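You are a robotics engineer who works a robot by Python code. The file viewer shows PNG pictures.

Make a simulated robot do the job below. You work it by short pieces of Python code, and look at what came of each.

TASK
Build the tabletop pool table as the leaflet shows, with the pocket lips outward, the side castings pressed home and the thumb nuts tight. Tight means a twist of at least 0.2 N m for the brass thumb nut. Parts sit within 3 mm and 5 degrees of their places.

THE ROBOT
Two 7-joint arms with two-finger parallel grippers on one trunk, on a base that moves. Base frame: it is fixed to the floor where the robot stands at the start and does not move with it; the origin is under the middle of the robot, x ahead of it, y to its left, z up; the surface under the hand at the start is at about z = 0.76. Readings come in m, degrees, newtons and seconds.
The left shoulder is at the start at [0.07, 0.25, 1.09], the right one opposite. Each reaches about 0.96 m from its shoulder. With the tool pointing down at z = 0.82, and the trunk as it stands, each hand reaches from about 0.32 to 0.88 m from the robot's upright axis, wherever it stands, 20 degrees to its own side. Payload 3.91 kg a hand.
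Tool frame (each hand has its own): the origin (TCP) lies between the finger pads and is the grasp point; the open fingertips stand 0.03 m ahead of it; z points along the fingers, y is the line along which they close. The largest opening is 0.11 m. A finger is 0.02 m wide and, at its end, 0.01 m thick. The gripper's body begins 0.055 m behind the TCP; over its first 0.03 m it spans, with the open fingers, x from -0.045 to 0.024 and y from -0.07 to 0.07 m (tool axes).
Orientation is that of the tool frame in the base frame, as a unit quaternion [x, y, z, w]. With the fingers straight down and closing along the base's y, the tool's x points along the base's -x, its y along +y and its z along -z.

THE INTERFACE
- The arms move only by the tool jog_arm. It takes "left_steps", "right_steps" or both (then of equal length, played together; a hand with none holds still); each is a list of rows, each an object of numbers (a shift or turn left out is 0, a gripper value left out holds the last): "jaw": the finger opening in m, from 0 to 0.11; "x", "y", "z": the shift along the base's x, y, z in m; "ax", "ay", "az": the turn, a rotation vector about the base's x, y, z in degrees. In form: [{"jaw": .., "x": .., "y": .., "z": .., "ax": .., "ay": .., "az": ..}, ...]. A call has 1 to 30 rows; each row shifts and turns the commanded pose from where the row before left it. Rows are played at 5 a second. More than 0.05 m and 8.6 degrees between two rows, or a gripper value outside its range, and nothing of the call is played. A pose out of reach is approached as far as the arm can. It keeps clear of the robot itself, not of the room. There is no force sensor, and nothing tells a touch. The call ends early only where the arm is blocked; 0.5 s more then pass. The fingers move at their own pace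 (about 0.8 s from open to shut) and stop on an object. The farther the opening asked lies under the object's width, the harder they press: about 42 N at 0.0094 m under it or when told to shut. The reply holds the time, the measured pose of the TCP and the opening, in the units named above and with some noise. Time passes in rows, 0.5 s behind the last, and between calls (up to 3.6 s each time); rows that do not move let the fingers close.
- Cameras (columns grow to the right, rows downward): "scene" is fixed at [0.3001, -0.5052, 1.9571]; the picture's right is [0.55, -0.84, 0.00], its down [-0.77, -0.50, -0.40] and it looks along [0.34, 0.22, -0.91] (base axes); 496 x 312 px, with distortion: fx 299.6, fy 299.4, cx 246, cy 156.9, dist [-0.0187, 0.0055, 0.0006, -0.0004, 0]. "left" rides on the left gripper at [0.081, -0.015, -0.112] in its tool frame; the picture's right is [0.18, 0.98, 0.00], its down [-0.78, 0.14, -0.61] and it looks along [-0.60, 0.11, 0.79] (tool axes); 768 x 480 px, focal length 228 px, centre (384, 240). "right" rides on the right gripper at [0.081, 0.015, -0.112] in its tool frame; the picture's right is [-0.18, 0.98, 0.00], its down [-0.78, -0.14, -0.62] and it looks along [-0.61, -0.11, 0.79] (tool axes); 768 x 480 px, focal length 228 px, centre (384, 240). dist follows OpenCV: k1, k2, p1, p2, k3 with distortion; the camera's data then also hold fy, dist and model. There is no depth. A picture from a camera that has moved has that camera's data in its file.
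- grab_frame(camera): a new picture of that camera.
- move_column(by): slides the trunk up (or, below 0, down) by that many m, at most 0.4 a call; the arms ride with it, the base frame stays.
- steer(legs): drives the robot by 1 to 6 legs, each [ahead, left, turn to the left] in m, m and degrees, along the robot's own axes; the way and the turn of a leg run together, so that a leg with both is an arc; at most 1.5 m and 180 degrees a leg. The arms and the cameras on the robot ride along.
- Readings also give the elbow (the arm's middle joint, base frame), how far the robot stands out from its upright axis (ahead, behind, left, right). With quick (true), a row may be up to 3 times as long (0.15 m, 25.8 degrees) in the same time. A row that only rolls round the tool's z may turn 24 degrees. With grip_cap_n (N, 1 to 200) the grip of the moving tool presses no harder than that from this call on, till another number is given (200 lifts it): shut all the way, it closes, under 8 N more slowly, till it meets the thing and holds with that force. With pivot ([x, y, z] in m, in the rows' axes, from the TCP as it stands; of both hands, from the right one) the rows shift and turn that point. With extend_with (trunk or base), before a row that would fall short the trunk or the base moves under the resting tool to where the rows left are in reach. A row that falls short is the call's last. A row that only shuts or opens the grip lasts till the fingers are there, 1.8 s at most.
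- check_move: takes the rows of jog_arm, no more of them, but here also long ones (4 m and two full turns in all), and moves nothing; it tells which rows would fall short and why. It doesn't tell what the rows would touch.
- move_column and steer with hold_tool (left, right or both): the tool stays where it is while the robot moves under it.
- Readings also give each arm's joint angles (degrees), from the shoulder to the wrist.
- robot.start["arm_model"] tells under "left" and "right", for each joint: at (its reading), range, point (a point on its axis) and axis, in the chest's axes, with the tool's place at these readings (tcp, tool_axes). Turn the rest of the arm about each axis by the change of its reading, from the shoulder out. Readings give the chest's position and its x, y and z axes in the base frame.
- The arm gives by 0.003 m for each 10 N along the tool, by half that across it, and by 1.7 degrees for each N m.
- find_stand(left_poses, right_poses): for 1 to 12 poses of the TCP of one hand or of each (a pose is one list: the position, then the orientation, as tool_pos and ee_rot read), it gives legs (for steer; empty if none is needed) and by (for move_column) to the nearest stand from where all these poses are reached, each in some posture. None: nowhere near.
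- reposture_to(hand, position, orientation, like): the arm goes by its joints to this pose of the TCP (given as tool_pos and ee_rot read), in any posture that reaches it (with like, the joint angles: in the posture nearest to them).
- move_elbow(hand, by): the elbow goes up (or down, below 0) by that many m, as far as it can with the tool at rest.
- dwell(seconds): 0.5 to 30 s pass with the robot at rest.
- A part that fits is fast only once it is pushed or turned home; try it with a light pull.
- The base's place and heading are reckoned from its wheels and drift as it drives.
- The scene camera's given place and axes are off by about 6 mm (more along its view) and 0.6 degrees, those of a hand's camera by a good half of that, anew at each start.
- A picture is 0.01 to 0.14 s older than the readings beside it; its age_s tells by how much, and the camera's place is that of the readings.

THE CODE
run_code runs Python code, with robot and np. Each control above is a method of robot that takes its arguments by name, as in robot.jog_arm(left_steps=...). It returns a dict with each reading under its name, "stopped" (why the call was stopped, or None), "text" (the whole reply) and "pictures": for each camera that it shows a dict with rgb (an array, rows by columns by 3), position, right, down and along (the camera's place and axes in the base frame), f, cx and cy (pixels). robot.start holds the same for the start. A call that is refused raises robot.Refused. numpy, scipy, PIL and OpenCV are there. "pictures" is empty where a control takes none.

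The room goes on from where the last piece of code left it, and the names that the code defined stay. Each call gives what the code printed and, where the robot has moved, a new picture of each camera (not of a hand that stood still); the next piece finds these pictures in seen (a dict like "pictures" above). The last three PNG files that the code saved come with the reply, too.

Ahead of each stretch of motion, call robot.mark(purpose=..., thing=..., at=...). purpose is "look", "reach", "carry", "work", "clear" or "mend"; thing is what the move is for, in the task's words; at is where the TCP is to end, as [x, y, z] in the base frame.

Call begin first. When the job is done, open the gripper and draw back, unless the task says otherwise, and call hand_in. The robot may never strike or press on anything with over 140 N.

Request:
begin()

```text
The code runs in /workdir/runs/start0.
time_s: 0.0
left_tool_pos: [0.6679, 0.1466, 1.0526]
left_ee_rot: [-0.001, 1.0, 0.001, 0.001]
left_finger_gap: 0.1101
left_joint angles: [88.6, 24.5, -63.1, 78.5, 82.8, -115.3, 52.1]
left_elbow: [0.4427, 0.3994, 1.0884]
right_tool_pos: [0.469, -0.3379, 1.0931]
right_ee_rot: [0.0, 1.0, 0.0, -0.001]
right_finger_gap: 0.1099
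right_joint angles: [97.3, 63.5, -66.7, 114.8, -73.4, 115.2, -124.2]
right_elbow: [0.2603, -0.5999, 1.1217]
trunk travel left (down, up): [-0.525, 0.415]
robot x, y, heading: [-0.0028, -0.0022, -0.2]
stands out: [0.725, 0.29, 0.485, 0.681]
chest position: [0.0038, -0.0008, 1.0895]
chest axes: [[1.0, 0.0, -0.004], [0.0, 1.0, 0.0009], [0.004, -0.0009, 1.0]]
at 0 s; pictures: scene, right, left
```

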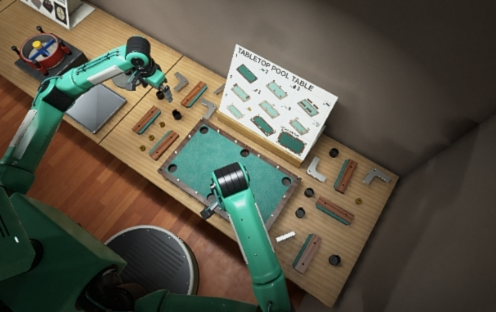

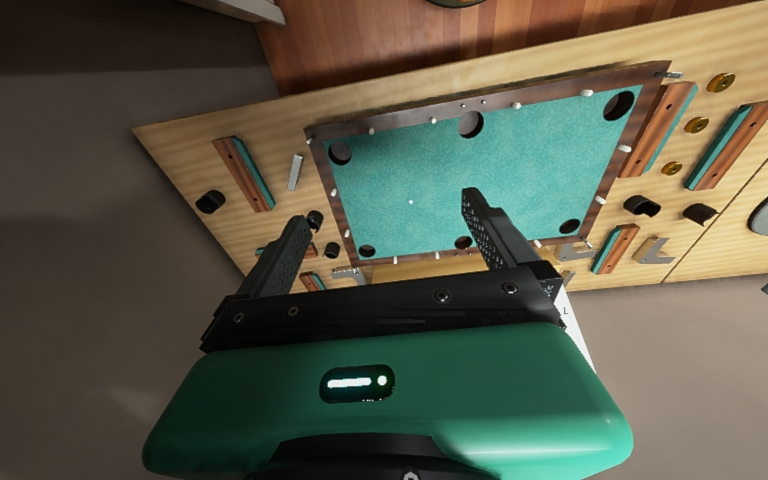

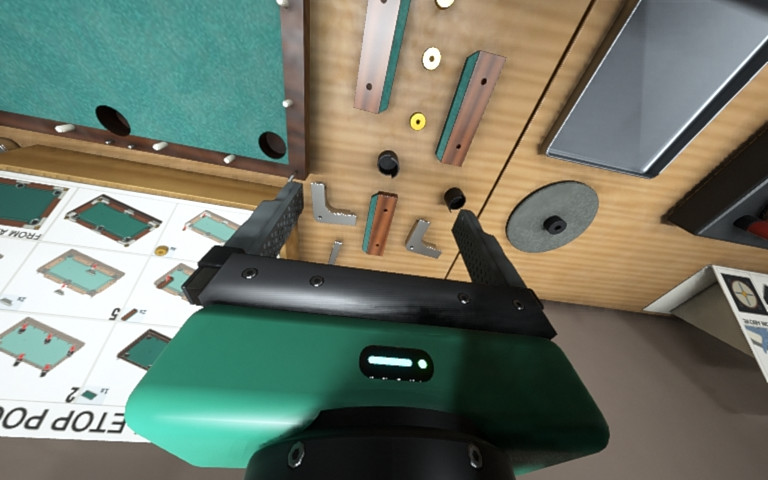

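```python
import cv2, json
from PIL import Image
print(robot.start.keys())
for k,v in robot.start['pictures'].items():
    print(k,{a:(b if a!='rgb' else b.shape) for a,b in v.items()})
print(robot.start['arm_model'])
def up(img,box=None,s=4,name='a.png',rot=0):
    if box: img=img[box[1]:box[3],box[0]:box[2]]
    im=cv2.resize(img,None,fx=s,fy=s,interpolation=cv2.INTER_CUBIC)
    if rot: im=np.rot90(im,rot)
    Image.fromarray(np.ascontiguousarray(im)).save(name)
P=robot.start['pictures']
up(P['scene']['rgb'],(120,30,420,312),4,'a.png')
up(P['left']['rgb'],(0,150,300,450),4,'b.png',2)
up(P['scene']['rgb'],(210,35,350,175),8,'c.png')
```

```text
dict_keys(['stopped', 'text', 'time_s', 'left_tool_pos', 'left_ee_rot', 'left_finger_gap', 'left_joint angles', 'left_elbow', 'right_tool_pos', 'right_ee_rot', 'right_finger_gap', 'right_joint angles', 'right_elbow', 'trunk travel left (down, up)', 'robot x, y, heading', 'stands out', 'chest position', 'chest axes', 'pictures', 'arm_model'])
scene {'position': array([ 0.3001, -0.5052,  1.9571]), 'right': array([ 0.5459, -0.8379,  0.    ]), 'down': array([-0.7663, -0.4992, -0.4044]), 'along': array([ 0.3388,  0.2208, -0.9146]), 'f': 299.6, 'cx': 246.0, 'cy': 156.9, 'fy': 299.4, 'dist': array([-0.0187,  0.0055,  0.0006, -0.0004,  0.    ]), 'model': 'radial', 'age_s': 0.047, 'rgb': (312, 496, 3)}
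right {'position': array([ 0.39  , -0.3216,  1.2053]), 'right': array([ 1.775e-01,  9.841e-01, -4.000e-04]), 'down': array([ 0.7753, -0.1397,  0.6159]), 'along': array([ 0.606 , -0.1098, -0.7878]), 'f': 228.0, 'cx': 384.0, 'cy': 240.0, 'age_s': 0.03, 'rgb': (480, 768, 3)}
left {'position': array([0.5868, 0.1295, 1.1659]), 'right': array([-1.78e-01,  9.84e-01,  8.00e-04]), 'down': array([0.7758, 0.1399, 0.6153]), 'along': array([ 0.6053,  0.1102, -0.7883]), 'f': 228.0, 'cx': 384.0, 'cy': 240.0, 'age_s': 0.038, 'rgb': (480, 768, 3)}
{'left': {'at': [88.57, 24.46, -63.11, 78.55, 82.83, -115.34, 52.11], 'range': [[-66.0, 170.0], [-23.0, 147.0], [-147.0, 147.0], [2.0, 144.0], [-164.0, 164.0], [-115.0, 115.0], [-172.0, 172.0]], 'point': [[0.0656, 0.1754, 0.0004], [0.0656, 0.251, 0.0004], [0.1748, 0.3007, -0.002], [0.4372, 0.4004, 0.0015], [0.5189, 0.3273, 0.0506], [0.6577, 0.1479, 0.1594], [0.6581, 0.1479, 0.1044]], 'axis': [[0.0, -1.0, 0.0009], [0.0209, 0.0009, 0.9998], [-0.91, -0.4141, 0.0194], [0.1686, -0.4125, -0.8952], [-0.5519, 0.713, -0.4325], [-0.7892, -0.6141, -0.0052], [-0.0072, 0.0008, 1.0]], 'slides': [False, False, False, False, False, False, False], 'tcp': [0.6591, 0.1478, -0.0306], 'tool_axes': [[-1.0, 0.0001, -0.0072], [0.0001, 1.0, -0.0008], [0.0072, -0.0008, -1.0]]}, 'right': {'at': [97.31, 63.47, -66.68, 114.83, -73.44, 115.21, -124.24], 'range': [[-66.0, 170.0], [-23.0, 147.0], [-147.0, 147.0], [2.0, 144.0], [-164.0, 164.0], [-115.0, 115.0], [-172.0, 172.0]], 'point': [[0.0656, -0.1734, 0.0008], [0.0656, -0.249, 0.0008], [0.1187, -0.3564, 0.0079], [0.258, -0.5987, 0.0346], [0.3323, -0.5229, 0.0906], [0.4597, -0.3346, 0.1985], [0.4601, -0.3347, 0.1435]], 'axis': [[0.0, -1.0, 0.0009], [0.1312, -0.0009, -0.9914], [0.4428, -0.8947, 0.0594], [-0.4716, -0.176, 0.8641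], [0.5062, 0.7483, 0.4287], [-0.8266, 0.5628, -0.0066], [0.0072, -0.0011, -1.0]], 'slides': [False, False, False, False, False, False, False], 'tcp': [0.4611, -0.3348, 0.0085], 'tool_axes': [[-1.0, 0.0001, -0.0072], [0.0001, 1.0, -0.0011], [0.0072, -0.0011, -1.0]]}}
at 0 s; pictures: a.png, b.png, c.png
```

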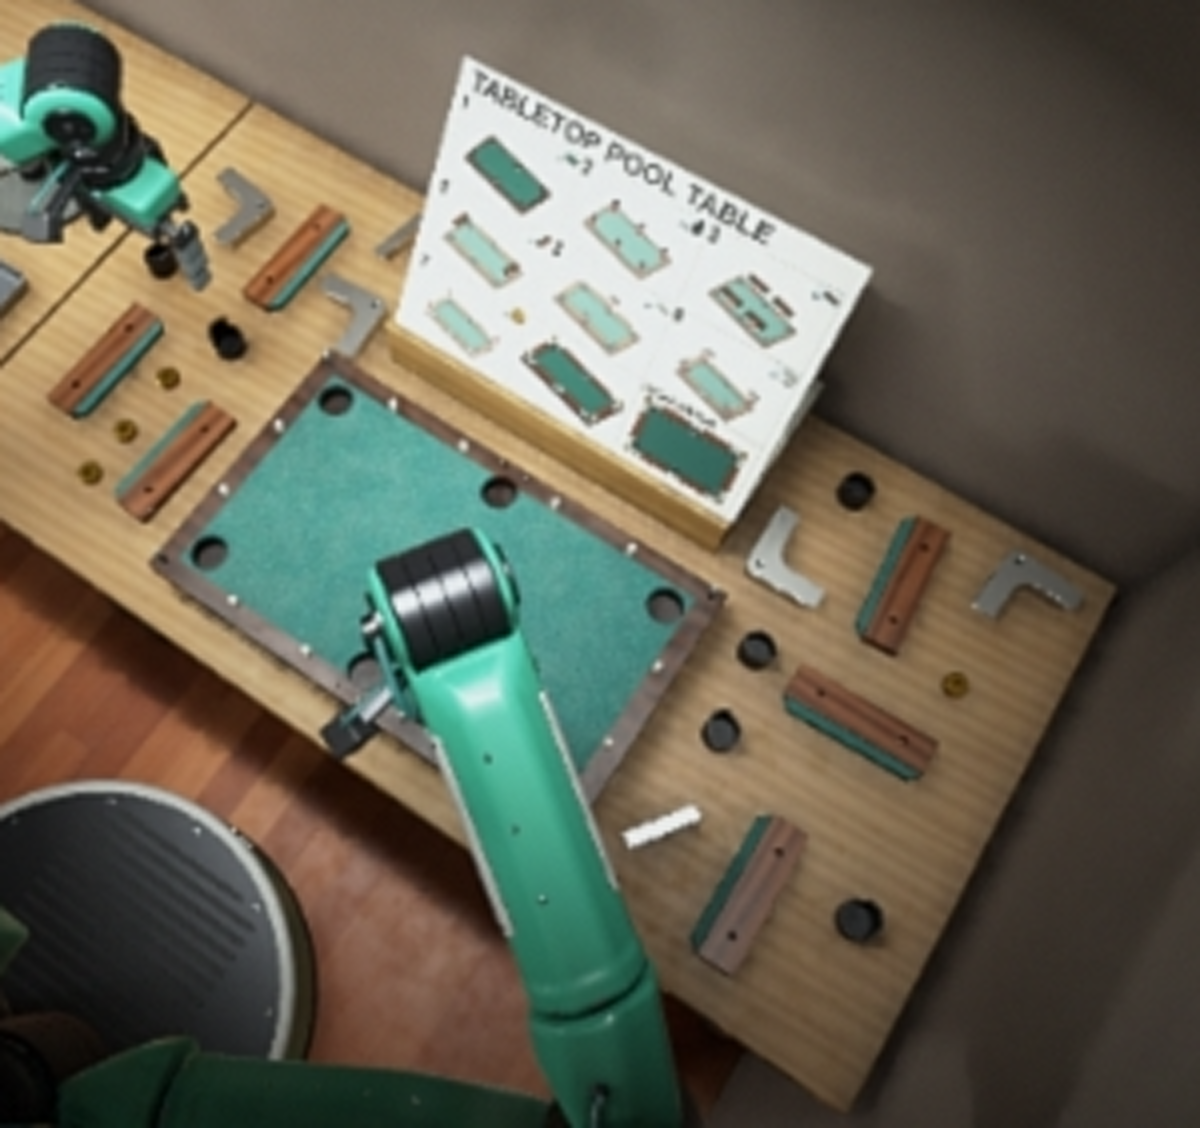

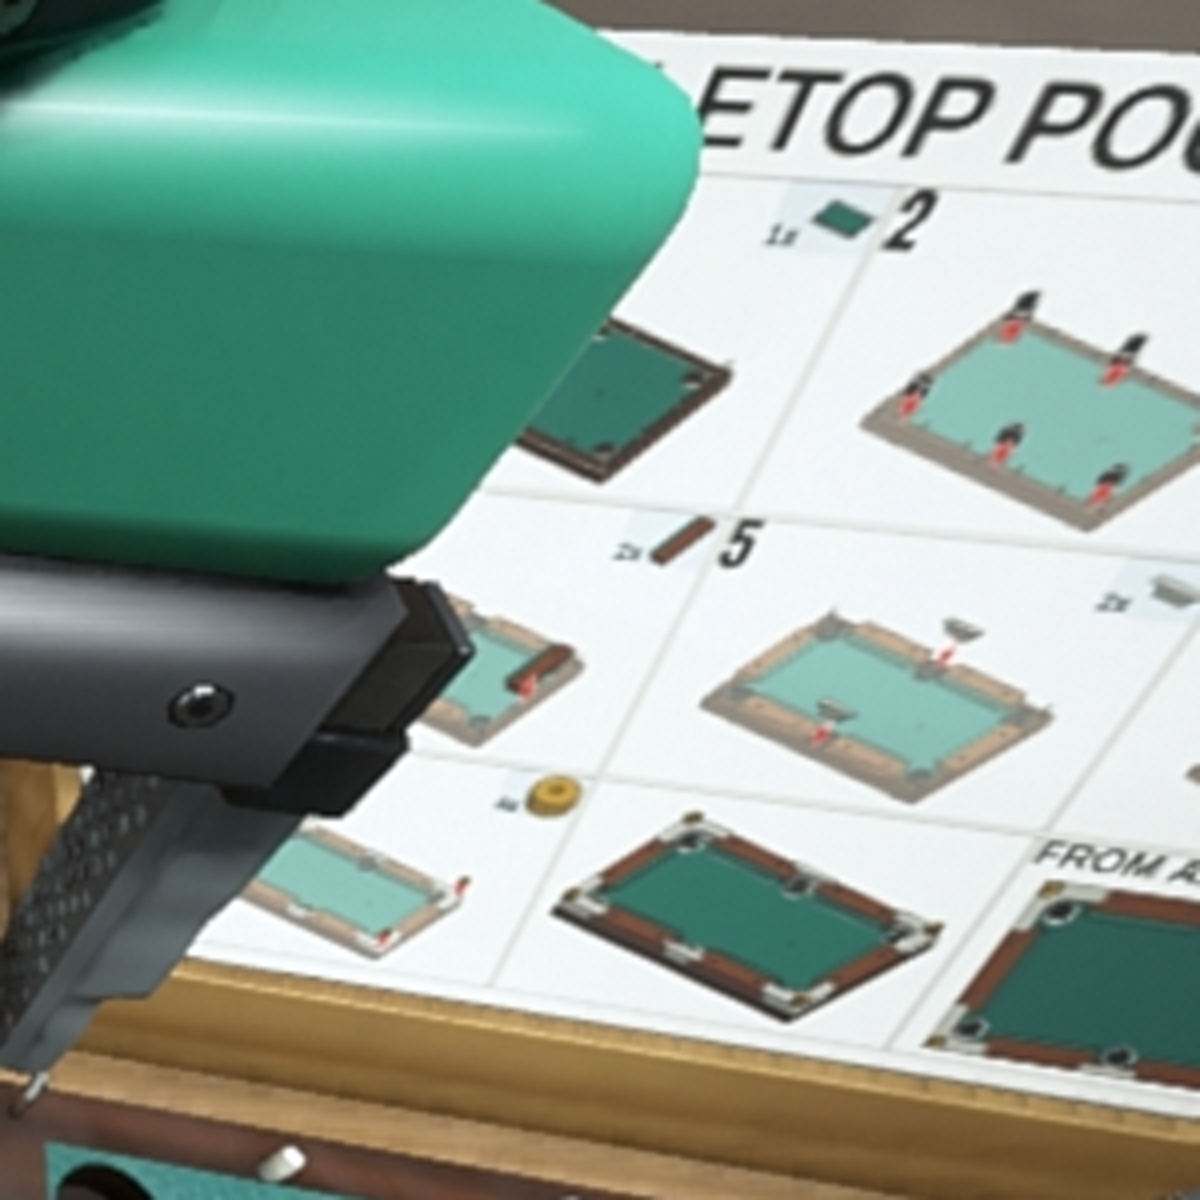

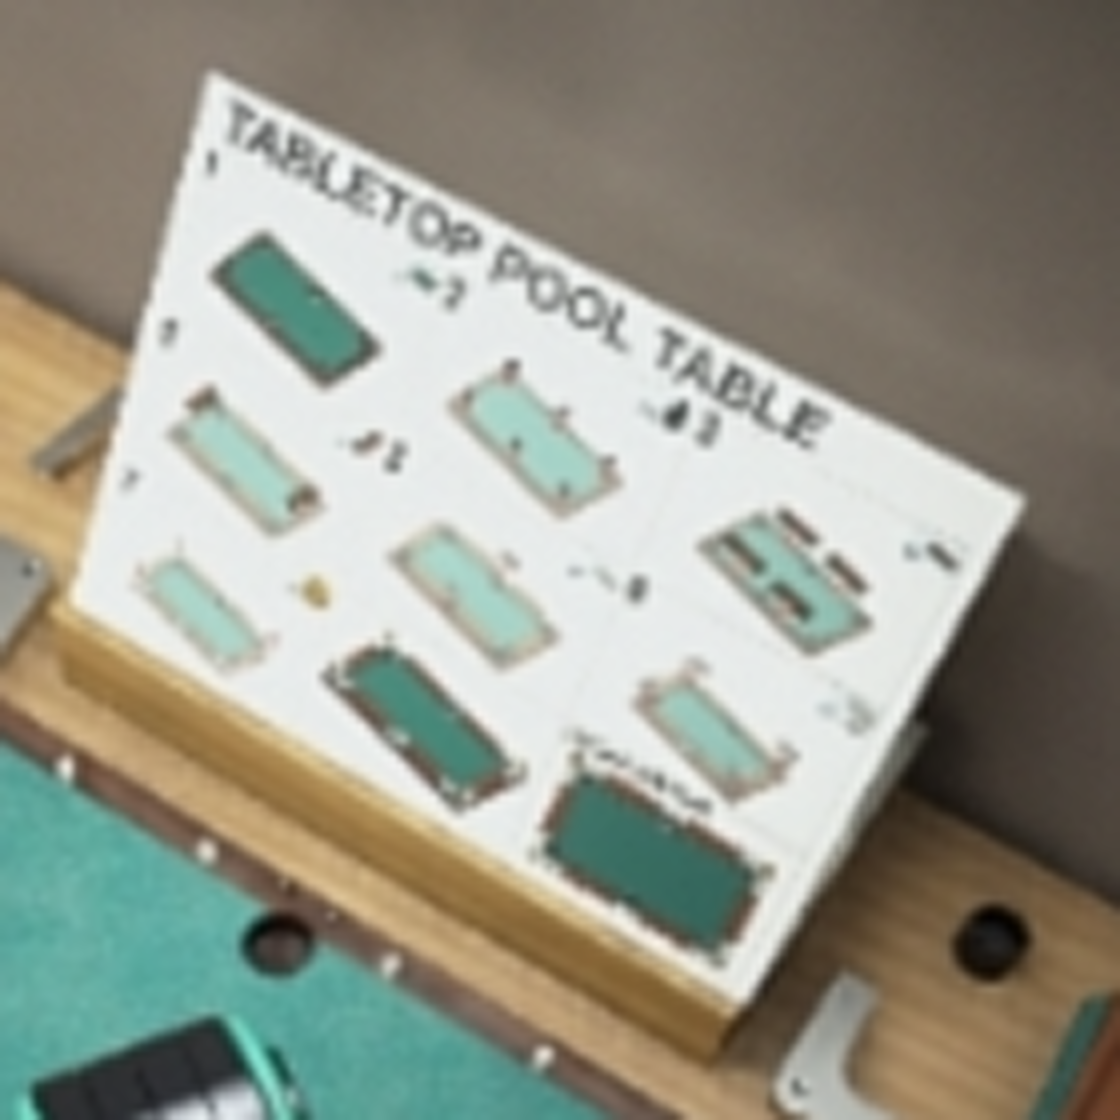

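```python
from scipy.spatial.transform import Rotation as Rot
def cam_R(c): return np.array([c['right'],c['down'],c['along']],float)
def proj(c,X):
    X=np.asarray(X,float); d=(X-np.asarray(c['position']))@cam_R(c).T
    x=d[...,0]/d[...,2]; y=d[...,1]/d[...,2]
    if 'dist' in c and c['dist'] is not None:
        k1,k2,p1,p2,k3=c['dist']; r2=x*x+y*y; g=1+k1*r2+k2*r2*r2+k3*r2**3
        x,y=x*g+2*p1*x*y+p2*(r2+2*x*x), y*g+p1*(r2+2*y*y)+2*p2*x*y
    return np.stack([c['f']*x+c['cx'],c.get('fy',c['f'])*y+c['cy']],-1)
def ray(c,u,v):
    if 'dist' in c and c['dist'] is not None:
        K=np.array([[c['f'],0,c['cx']],[0,c.get('fy',c['f']),c['cy']],[0,0,1]])
        x,y=cv2.undistortPoints(np.array([[[u,v]]],float),K,np.array(c['dist']))[0,0]
    else: x=(u-c['cx'])/c['f']; y=(v-c['cy'])/c['f']
    d=np.array([x,y,1])@cam_R(c); return d/np.linalg.norm(d)
def hit(c,u,v,z):
    d=ray(c,u,v); p=np.asarray(c['position']); return p+d*(z-p[2])/d[2]
def tri(obs):
    A=np.zeros((3,3));b=np.zeros(3)
    for c,u,v in obs:
        d=ray(c,u,v);M=np.eye(3)-np.outer(d,d);A+=M;b+=M@np.asarray(c['position'])
    X=np.linalg.solve(A,b)
    return X,[np.round(proj(c,X)-[u,v],1) for c,u,v in obs]
def ortho(c,z,x0,x1,y0,y1,res=0.001,name=None,grid=0.05,gamma=1.0):
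    # picture: up=+x, left=+y
    xs=np.arange(x1,x0,-res); ys=np.arange(y1,y0,-res)
    Xg,Yg=np.meshgrid(xs,ys,indexing='ij')
    uv=proj(c,np.stack([Xg,Yg,np.full_like(Xg,z)],-1)).astype(np.float32)
    im=cv2.remap(c['rgb'],uv[...,0],uv[...,1],cv2.INTER_CUBIC)
    if gamma!=1: im=(255*(im/255.)**gamma).astype(np.uint8)
    im=np.ascontiguousarray(im)
    if grid:
        ov=im.copy()
        for x in np.arange(np.ceil(x0/grid)*grid,x1,grid):
            r=int(round((x1-x)/res)); cv2.line(ov,(0,r),(im.shape[1],r),(255,255,0),1)
        for y in np.arange(np.ceil(y0/grid)*grid,y1,grid):
            r=int(round((y1-y)/res)); cv2.line(ov,(r,0),(r,im.shape[0]),(255,255,0),1)
        im=cv2.addWeighted(ov,0.3,im,0.7,0)
        for x in np.arange(np.ceil(x0/grid)*grid,x1,grid):
            r=int(round((x1-x)/res)); cv2.putText(im,'%.3g'%round(x,4),(2,r-2),0,0.4,(255,255,255),1)
        for y in np.arange(np.ceil(y0/grid)*grid,y1,grid):
            r=int(round((y1-y)/res)); cv2.putText(im,'%.3g'%round(y,4),(r+2,12),0,0.4,(255,255,255),1)
    if name: Image.fromarray(im).save(name)
    return im
def grab(cam,n=1):
    cs=[robot.grab_frame(camera=cam)['pictures'][cam] for i in range(n)]
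    c=dict(cs[-1]); c['rgb']=np.mean([k['rgb'] for k in cs],0).round().astype(np.uint8)
    for k in ['position','right','down','along']: c[k]=np.mean([a[k] for a in cs],0)
    return c
r=robot.grab_frame(camera='scene'); print(r['text'])
S0=grab('scene',8);L0=grab('left',6);R0=grab('right',6)
ortho(S0,0.77,0.3,1.0,-0.95,0.45,0.001,'a.png')
ortho(L0,0.77,0.4,1.0,-0.3,0.45,0.0006,'b.png')
ortho(R0,0.77,0.3,1.0,-0.95,0.25,0.001,'c.png')
```

```text
taken
at 0 s; pictures: a.png, b.png, c.png
```

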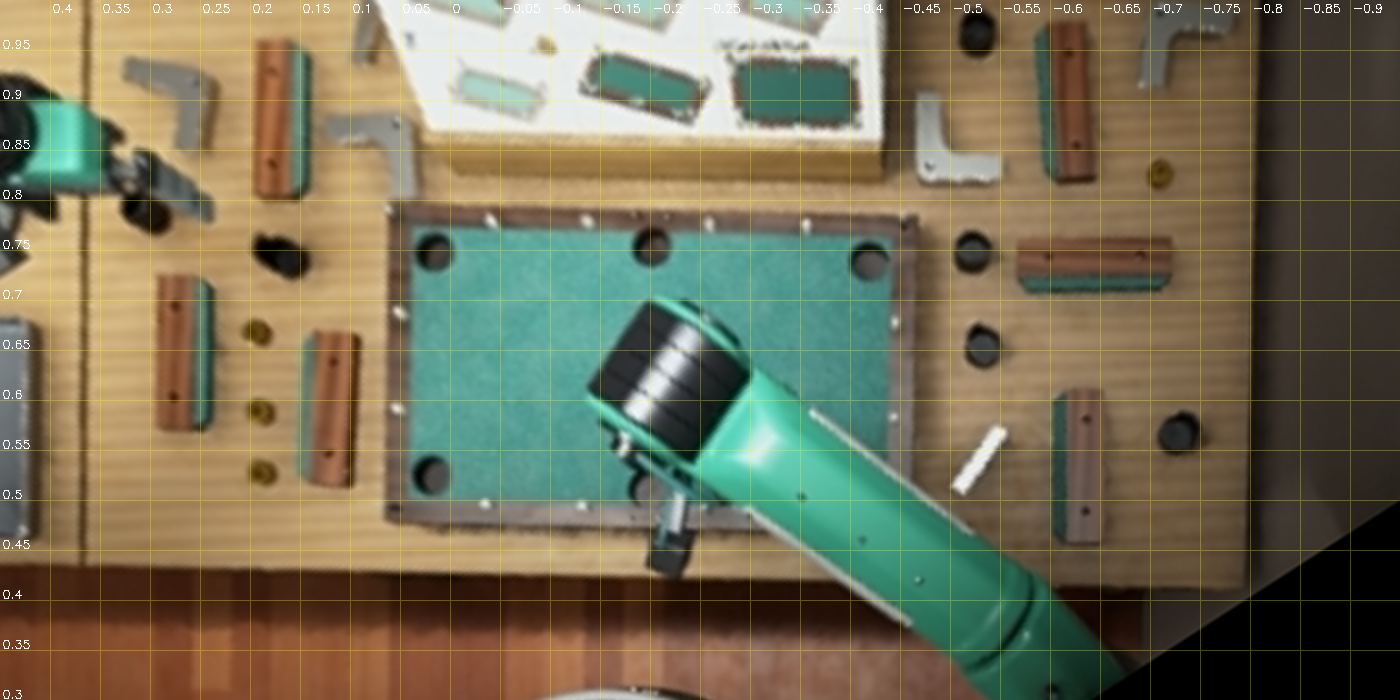

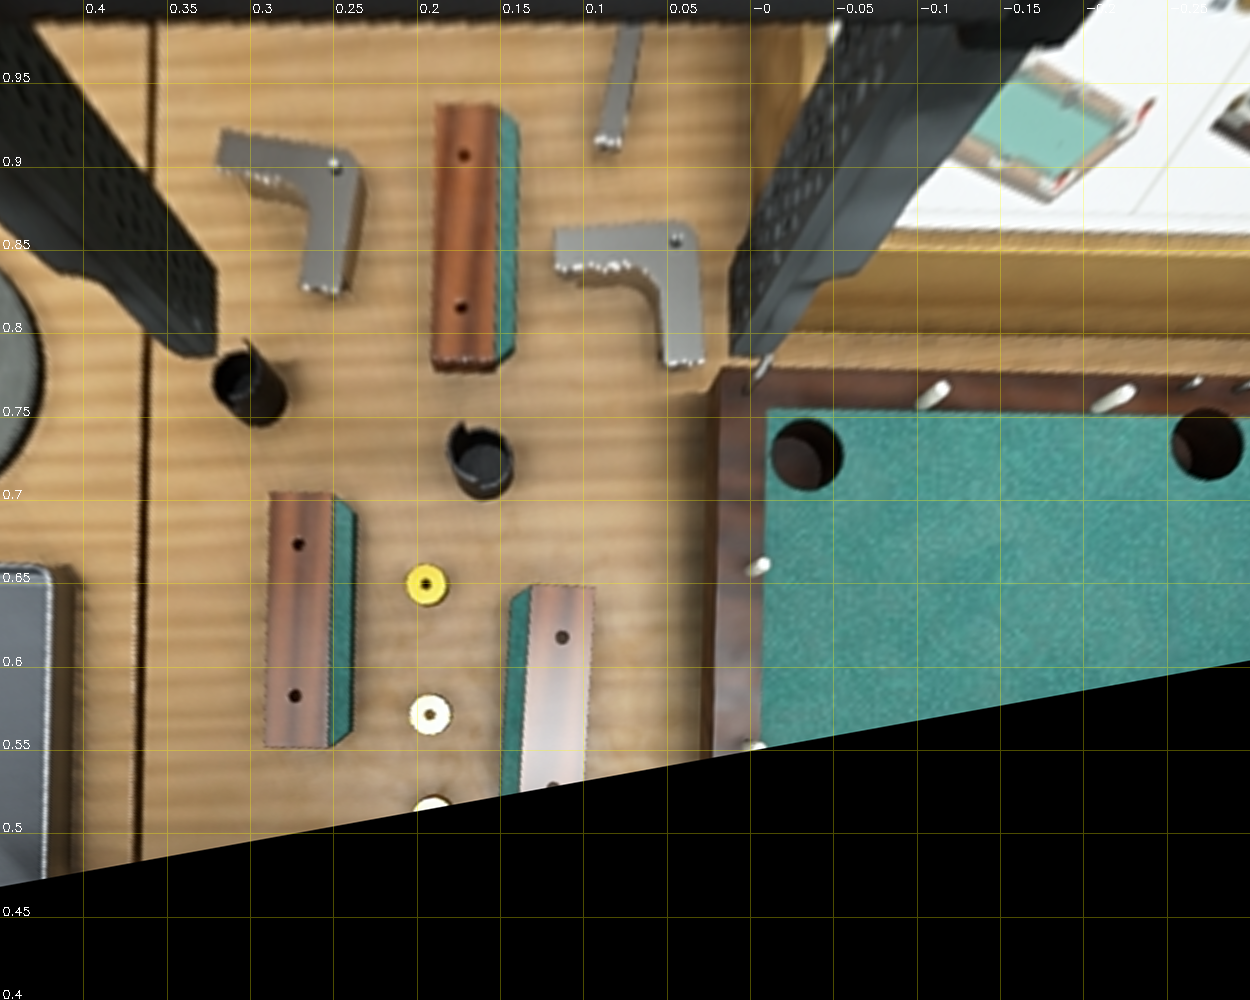

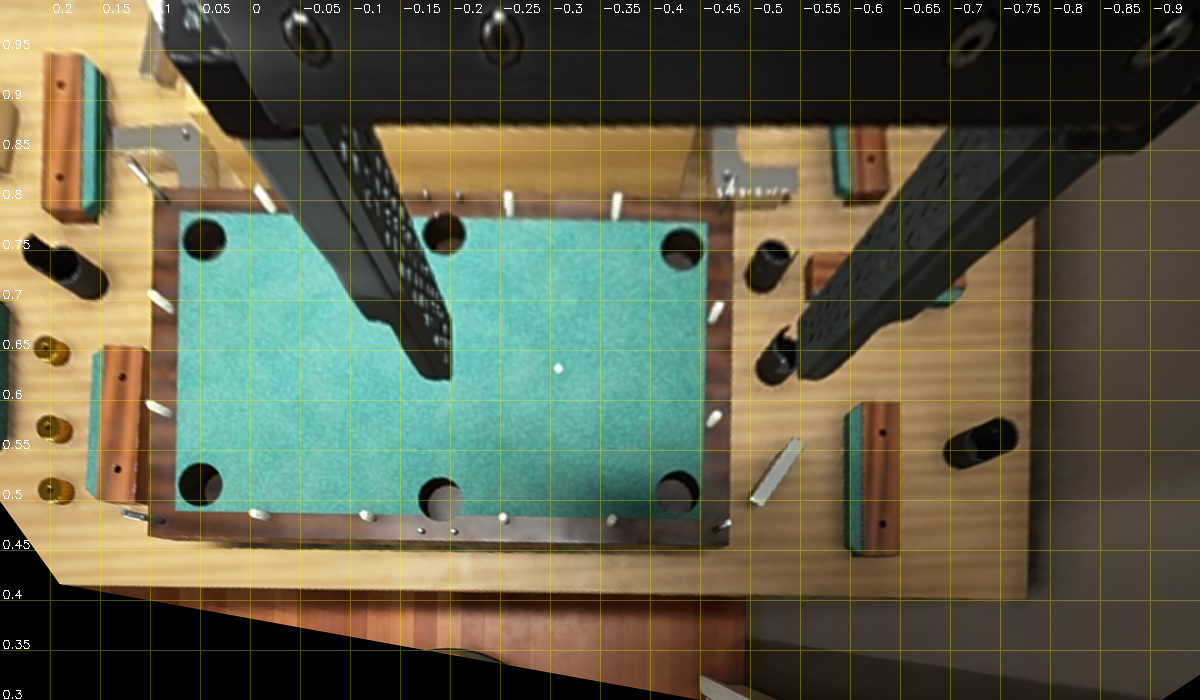

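```python
up(L0['rgb'],(260,0,520,280),4,'a.png')
up(R0['rgb'],(180,100,520,300),4,'b.png')
up(R0['rgb'],(500,40,768,300),4,'c.png')
```

```text
at 0 s; pictures: a.png, b.png, c.png
```

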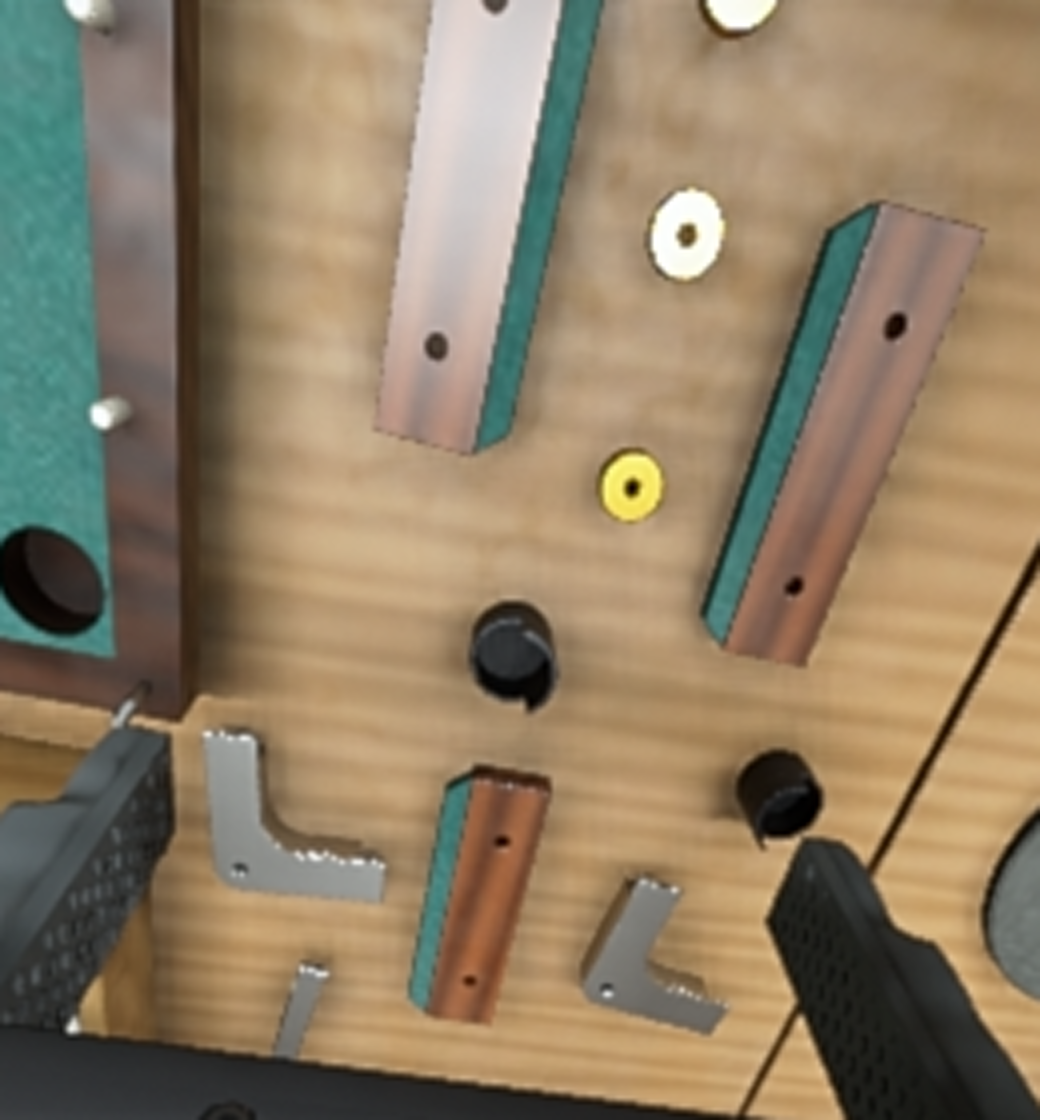

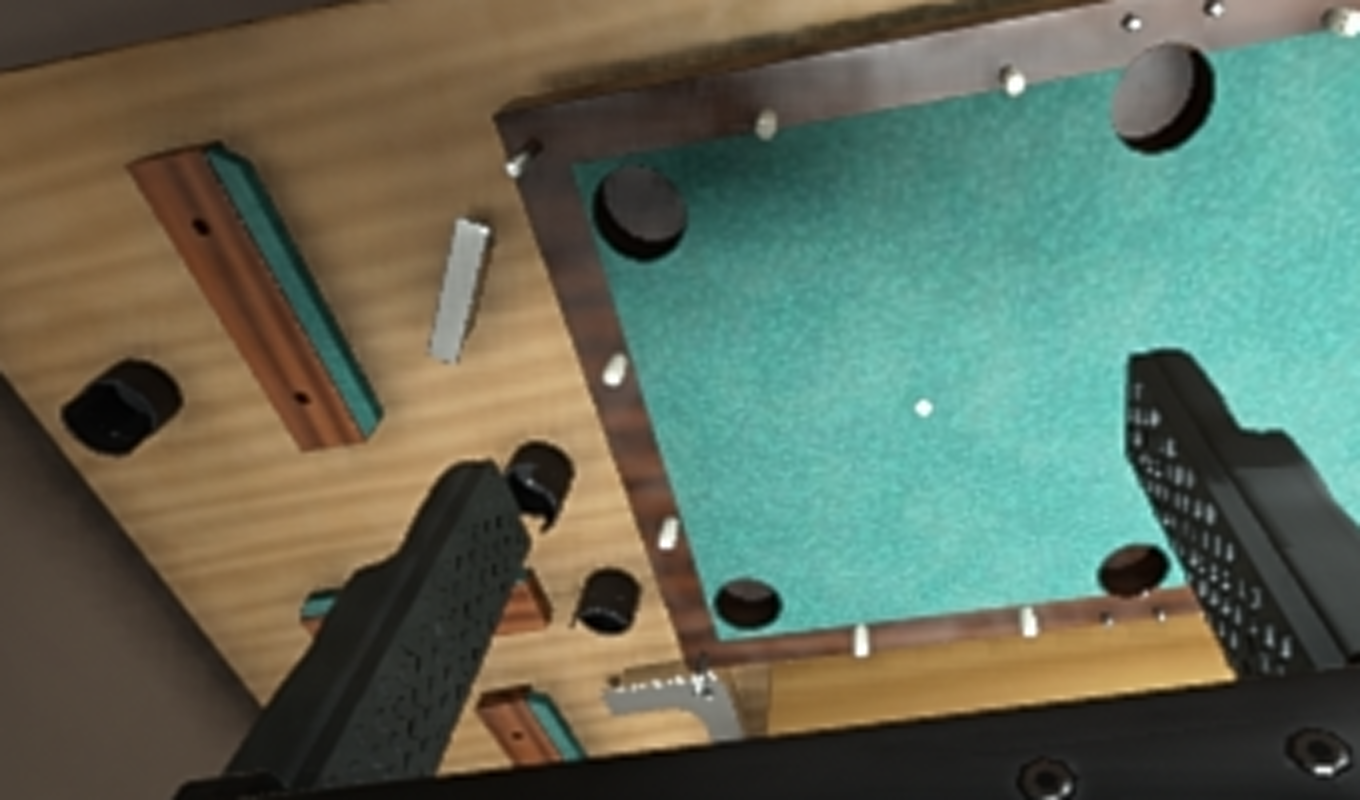

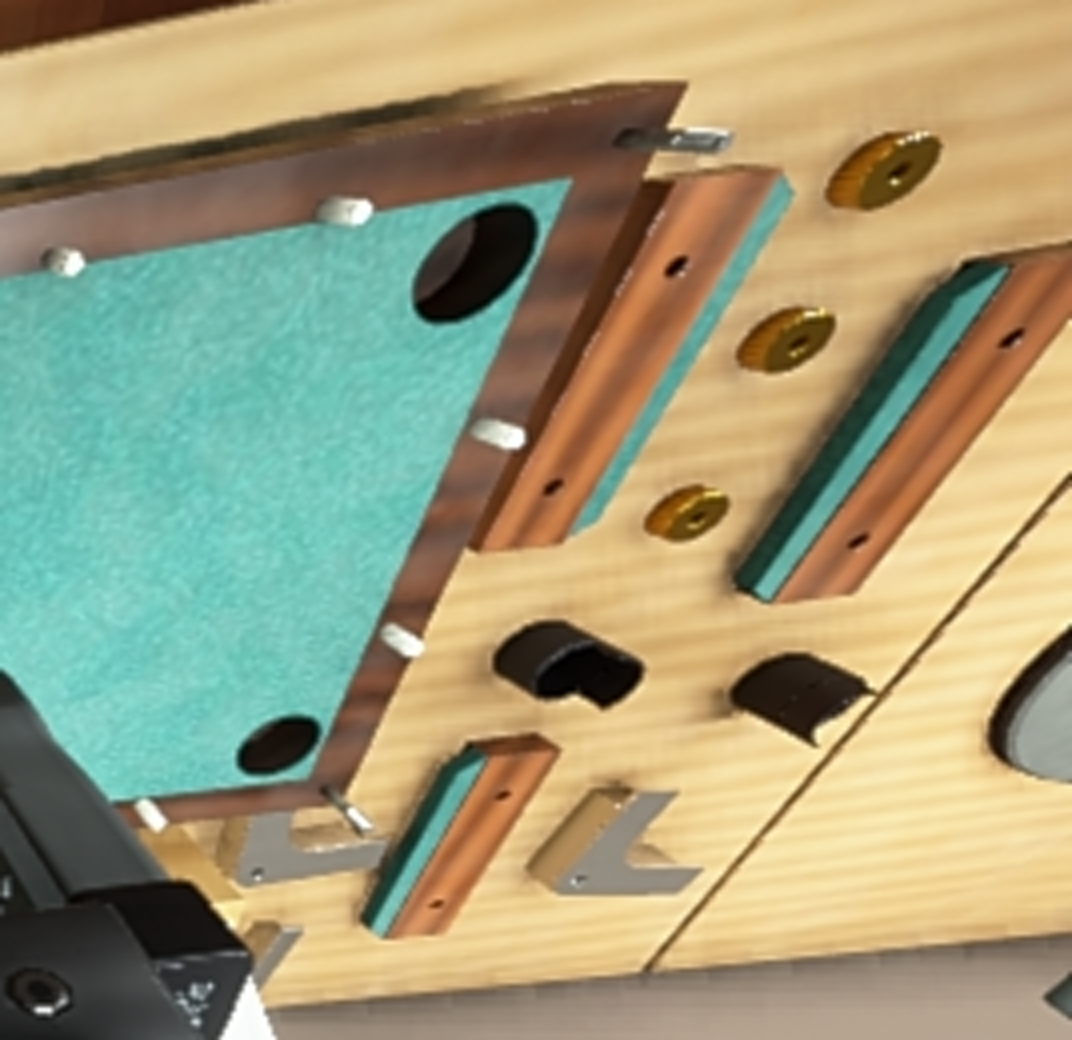

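```python
print('floor/wall',hit(R0,257,27,0),hit(R0,280,92,0),'white',hit(R0,285,22,0),hit(R0,275,3,0))
print('bench corner', hit(R0,132,129,0.76),hit(S0,399,177,0.76),hit(S0,332,308,0.76))
# nuts
print(tri([(L0,418,121.3),(R0,674.5,168),(S0,162.2,124.4)]))
print(tri([(L0,431.6,58.3),(R0,699,125.5),(S0,151.3,137.5)]))
# far-left pocket
print(tri([(L0,272.7,144.8),(R0,569.5,226),(S0,203.8,130)]))
print(tri([(L0,113,120),(R0,463.2,242.3),(S0,244.6,152.8)]))
# rail holes
print(tri([(L0,368.8,86.3),(R0,638,161.5),(S0,172,136)]))
up(S0['rgb'],None,3,'a.png',0)
up(R0['rgb'],(0,0,400,240),3,'b.png',0)
up(L0['rgb'],(0,100,330,480),3,'c.png',0)
r=robot.check_move(right_steps=[{'x':0.1,'y':-0.2,'z':-0.2}]); print(r)
```

```text
floor/wall [ 0.19795599 -0.7880398   0.        ] [ 0.41209813 -0.79665551  0.        ] white [ 0.20404673 -0.67494152  0.        ] [ 0.14961762 -0.68885275  0.        ]
bench corner [ 0.40325701 -0.78421457  0.76      ] [ 1.02135636 -0.81395939  0.76      ] [ 0.41530952 -0.79847633  0.76      ]
(array([0.65290259, 0.19173882, 0.77730371]), [array([-2.3,  3.1]), array([-4.5,  3.9]), array([-2.8,  1.3])])
(array([0.57565231, 0.18784173, 0.77978904]), [array([-3.3,  3.2]), array([-4. ,  4.3]), array([-2.6,  1.1])])
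(array([ 0.71267647, -0.0091152 ,  0.8304881 ]), [array([-0.2,  5.4]), array([-3.2,  1.8]), array([-2.4,  1.6])])
(array([ 0.71890692, -0.21481004,  0.82884124]), [array([2.4, 6.6]), array([-2.1,  1.6]), array([-2.2,  1.8])])
(array([0.62437815, 0.11150649, 0.78463164]), [array([-2.3,  6.1]), array([-3.5,  4.7]), array([-3.1,  2.3])])
{'stopped': None, 'text': 'every row is in reach', 'every row is in reach': '', 'pictures': {}}
at 0 s; pictures: scene, a.png, b.png, c.png
```

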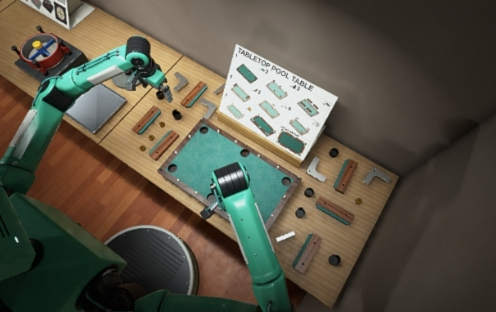

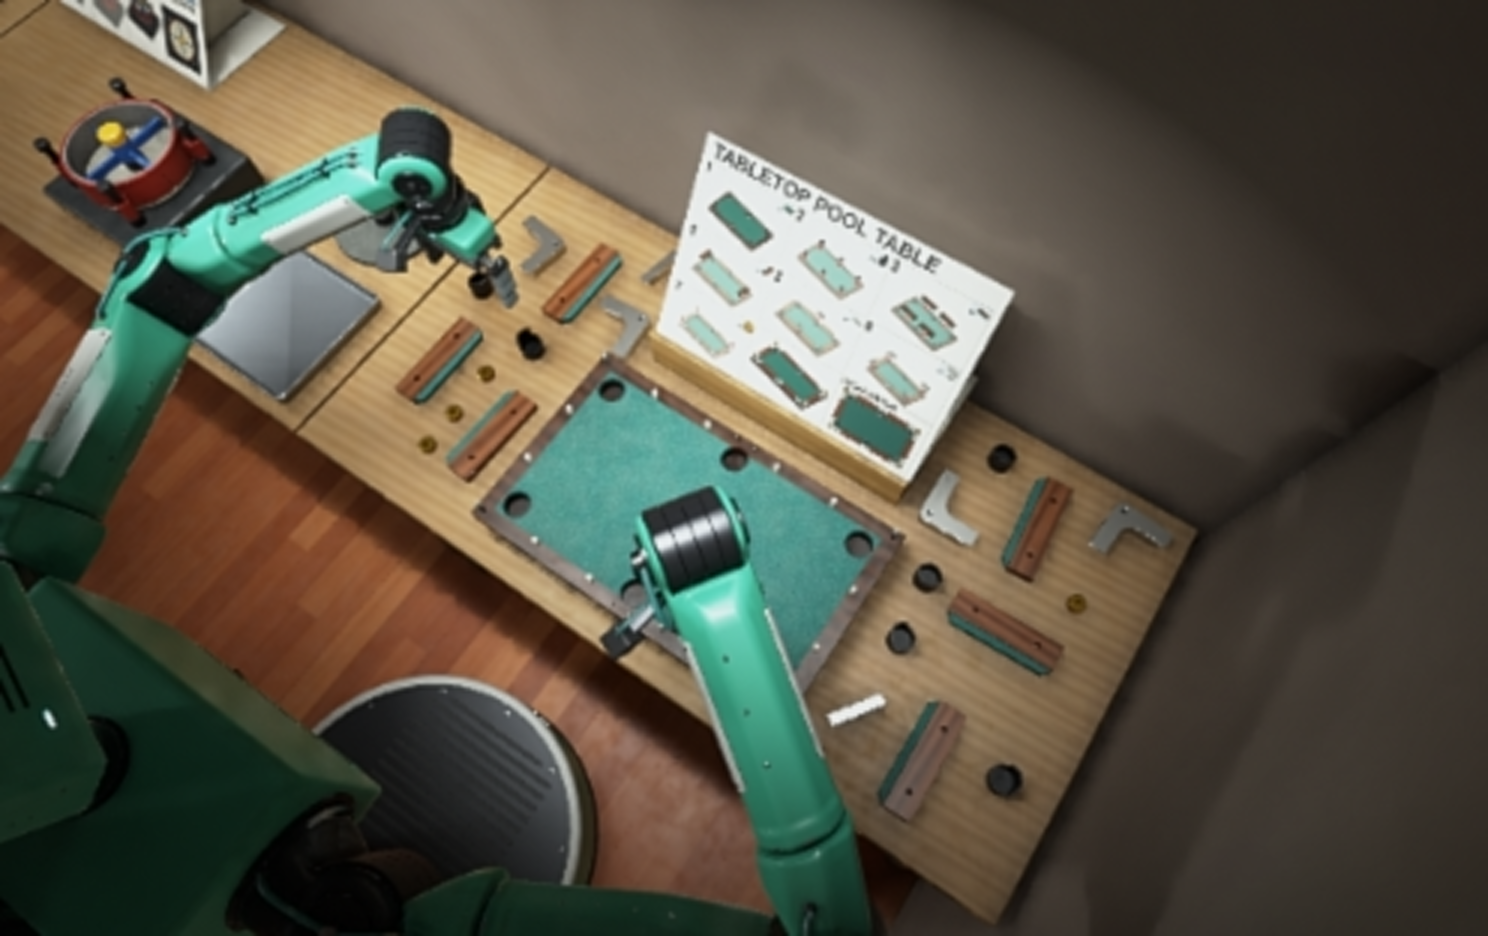

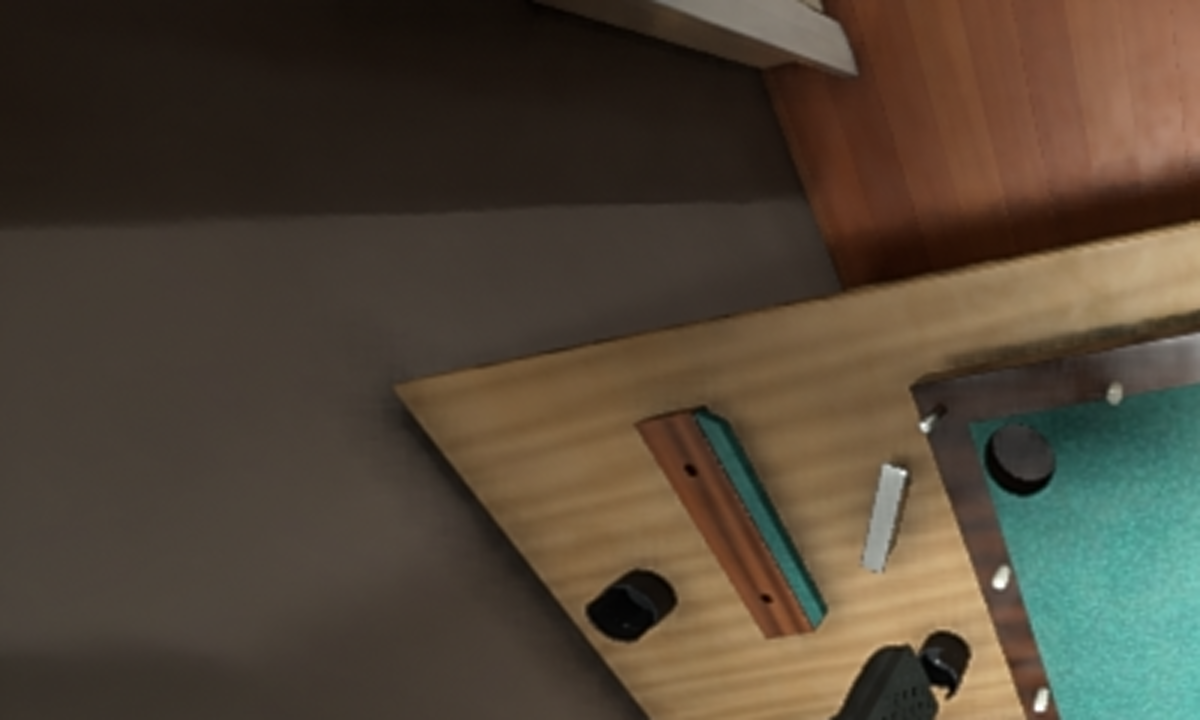

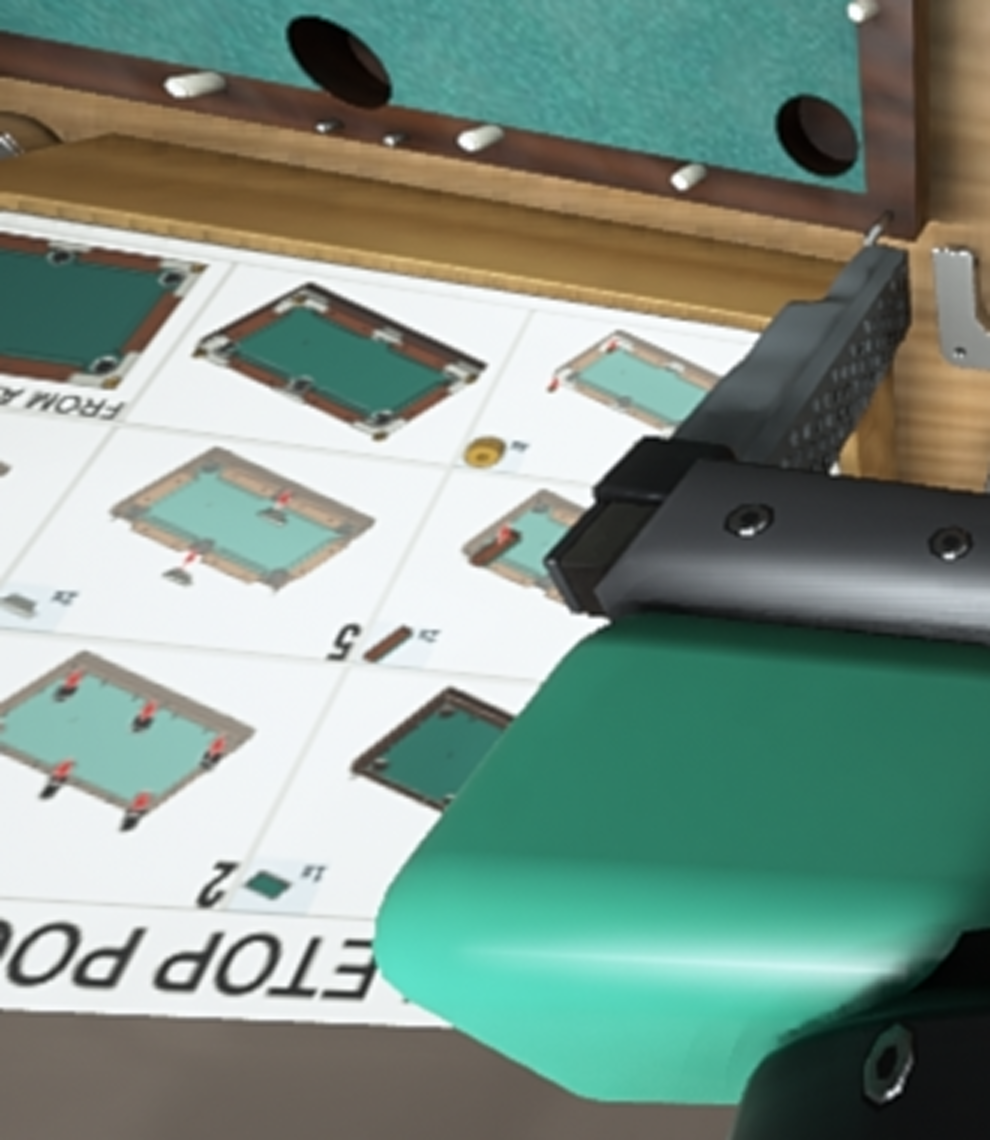

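```python
pts=[tri([(L0,73,394.5),(S0,266.5,71.5)]),tri([(L0,114.5,314),(S0,259.3,92.2)]),tri([(L0,161.5,250.6),(S0,249.2,109)]),tri([(L0,113,220),(S0,263.2,125)])]
for p in pts: print(p)
A=np.array([p[0] for p in pts]); co=np.polyfit(A[:,2],A[:,0],1); print('x=a z+b',co)
def hitplane(c,u,v,n,d0):
    d=ray(c,u,v);p=np.asarray(c['position']); return p+d*(d0-n@p)/(n@d)
n=np.array([1,0,-co[0]])
for uv in [(236.3,44),(338.2,97.3),(217.5,111),(301,160.5)]: print(hitplane(S0,*uv,n,co[1]))
print('furn',hitplane(R0,178,0,np.array([0,1.,0]),-0.79),hitplane(R0,220,0,np.array([1,0.,0]),0.2))
for z in [0.3,0.6,0.9,1.2]: print(z,proj(S0,[0.2,-0.68,z]))
AM=robot.start['arm_model']
def fk(hand,q,chest=np.zeros(3),Rc=np.eye(3),allp=False):
    m=AM[hand];R=np.eye(3);t=np.zeros(3);pts=[];axs=[]
    for i in range(7):
        p=np.array(m['point'][i]);a=np.array(m['axis'][i]);a=a/np.linalg.norm(a)
        pts.append(R@p+t);axs.append(R@a)
        Ri=Rot.from_rotvec(a*np.radians(q[i]-m['at'][i])).as_matrix()
        t=t+R@(p-Ri@p);R=R@Ri
    tcp=R@np.array(m['tcp'])+t; T=R@np.array(m['tool_axes']).T
    if allp: return Rc@tcp+chest,Rc@T,np.array(pts)@Rc.T+chest,np.array(axs)@Rc.T
    return Rc@tcp+chest,Rc@T
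s=robot.start
print(fk('right',s['right_joint angles'],np.array(s['chest position']),np.array(s['chest axes']).T,True))
def qyaw(yaw,tilt=0):
    return (Rot.from_euler('z',yaw,degrees=True)*Rot.from_euler('y',-tilt,degrees=True)*Rot.from_quat([0,1,0,0]))
def pose(p,yaw=0,tilt=0): return list(p)+list(qyaw(yaw,tilt).as_quat())
print(robot.find_stand(right_poses=[pose([0.95,-0.52,0.8]),pose([0.92,-0.70,0.8]),pose([0.48,-0.3,0.83],90),pose([0.55,-0.72,0.8])],left_poses=[pose([0.95,0.08,0.8]),pose([0.9,0.28,0.8]),pose([0.48,-0.08,0.83],-90)]))
```

```text
(array([ 0.9548575 , -0.16971842,  1.07046956]), [array([1.3, 4.6]), array([0.1, 1.5])])
(array([ 0.9099232 , -0.16909243,  0.99331465]), [array([1.2, 4.4]), array([-0.1,  1.6])])
(array([ 0.86530149, -0.15083469,  0.91515561]), [array([1.1, 4.7]), array([-0.4,  1.7])])
(array([ 0.84644164, -0.23024668,  0.8856009 ]), [array([1.3, 5.6]), array([-0.6,  2. ])])
x=a z+b [0.58309848 0.33077901]
[ 0.97872161 -0.02004453  1.11120614]
[ 0.97503321 -0.44198931  1.10488062]
[ 0.82578068 -0.01496658  0.84891609]
[ 0.82159152 -0.4313789   0.84173178]
furn [ 0.18629781 -0.79        0.41587052] [ 0.2        -0.69881417  0.3976537 ]
0.3 [264.92621626 329.14002037]
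0.6 [269.36105467 338.54438357]
0.9 [276.50479945 353.69063468]
1.2 [289.92981324 382.15244338]
(array([ 0.46492729, -0.33581091,  1.0957149 ]), array([[-1.00003039e+00,  1.48775694e-03,  2.19702536e-03],
       [ 1.50030336e-03,  9.99999799e-01,  4.54353742e-04],
       [-2.19623267e-03,  4.56902652e-04, -1.00003241e+00]]), array([[ 0.0694032 , -0.17420072,  1.08988154],
       [ 0.06940319, -0.24980072,  1.0898135 ],
       [ 0.12247698, -0.35723514,  1.09658802],
       [ 0.26176572, -0.59963202,  1.12246623],
       [ 0.33639717, -0.5239652 ,  1.17820593],
       [ 0.46447782, -0.3359062 ,  1.2857212 ],
       [ 0.46460263, -0.33592071,  1.23071934]]), array([[ 3.59999854e-06, -1.00000040e+00,  0.00000000e+00],
       [ 1.27055671e-01, -7.73965865e-06, -9.91904055e-01],
       [ 4.42563216e-01, -8.94947701e-01,  5.66842122e-02],
       [-4.67805193e-01, -1.76444649e-01,  8.66049149e-01],
       [ 5.08910762e-01,  7.47351786e-01,  4.27176859e-01],
       [-8.26215166e-01,  5.63365340e-01, -1.58859098e-03],
       [ 2.19696708e-03,  4.54341690e-04, -1.00000589e+00]]))
{'stopped': None, 'text': 'legs: [[0.375, -0.225, 0.0]]\nby: 0.2', 'legs': [[0.375, -0.225, 0.0]], 'by': 0.2, 'pictures': {}}
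at 0 s; pictures: scene
```

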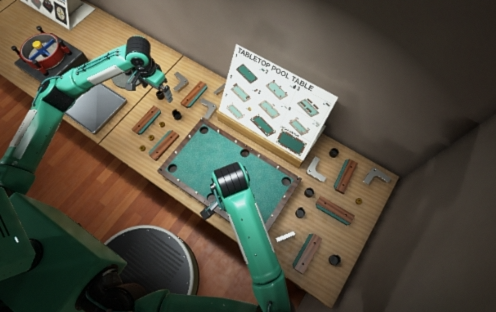

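```python
def leaf(c,name,res=0.0004,y0=-0.45,y1=0.0,s0=0.0,s1=0.33,dx=0):
    ss=np.arange(s1,s0,-res);ys=np.arange(y1,y0,-res)
    S,Y=np.meshgrid(ss,ys,indexing='ij')
    Z=0.835+S*0.864;X=0.5831*Z+0.3308+dx
    uv=proj(c,np.stack([X,Y,Z],-1)).astype(np.float32)
    im=cv2.remap(c['rgb'],uv[...,0],uv[...,1],cv2.INTER_CUBIC);Image.fromarray(im).save(name)
leaf(L0,'a.png')
def gam(im,g=0.5): return (255*(im/255.)**g).astype(np.uint8)
def crop(c,u,v,w=30,s=8,g=0.5,h=None):
    h=h or w
    M=np.array([[s,0,-(u-w)*s],[0,s,-(v-h)*s]],float)
    return gam(cv2.warpAffine(c['rgb'],M,(int(2*w*s),int(2*h*s)),flags=cv2.INTER_CUBIC),g)
def sheet(ims,name,cols=3):
    h=max(i.shape[0] for i in ims);w=max(i.shape[1] for i in ims)
    rows=(len(ims)+cols-1)//cols;o=np.zeros((rows*h,cols*w,3),np.uint8)
    for k,i in enumerate(ims): o[k//cols*h:k//cols*h+i.shape[0],k%cols*w:k%cols*w+i.shape[1]]=i
    Image.fromarray(o).save(name)
sheet([crop(L0,388,163,25),crop(L0,455,199,25),crop(R0,642,206,25),crop(R0,700,214,25),crop(R0,210,202,25),crop(R0,315,221,25),crop(R0,332,250,25),crop(R0,295,172,25),crop(L0,333,205,25)],'b.png')
up(gam(S0['rgb'],0.6),(60,120,330,312),5,'c.png')
```

```text
at 0 s; pictures: a.png, b.png, c.png
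```

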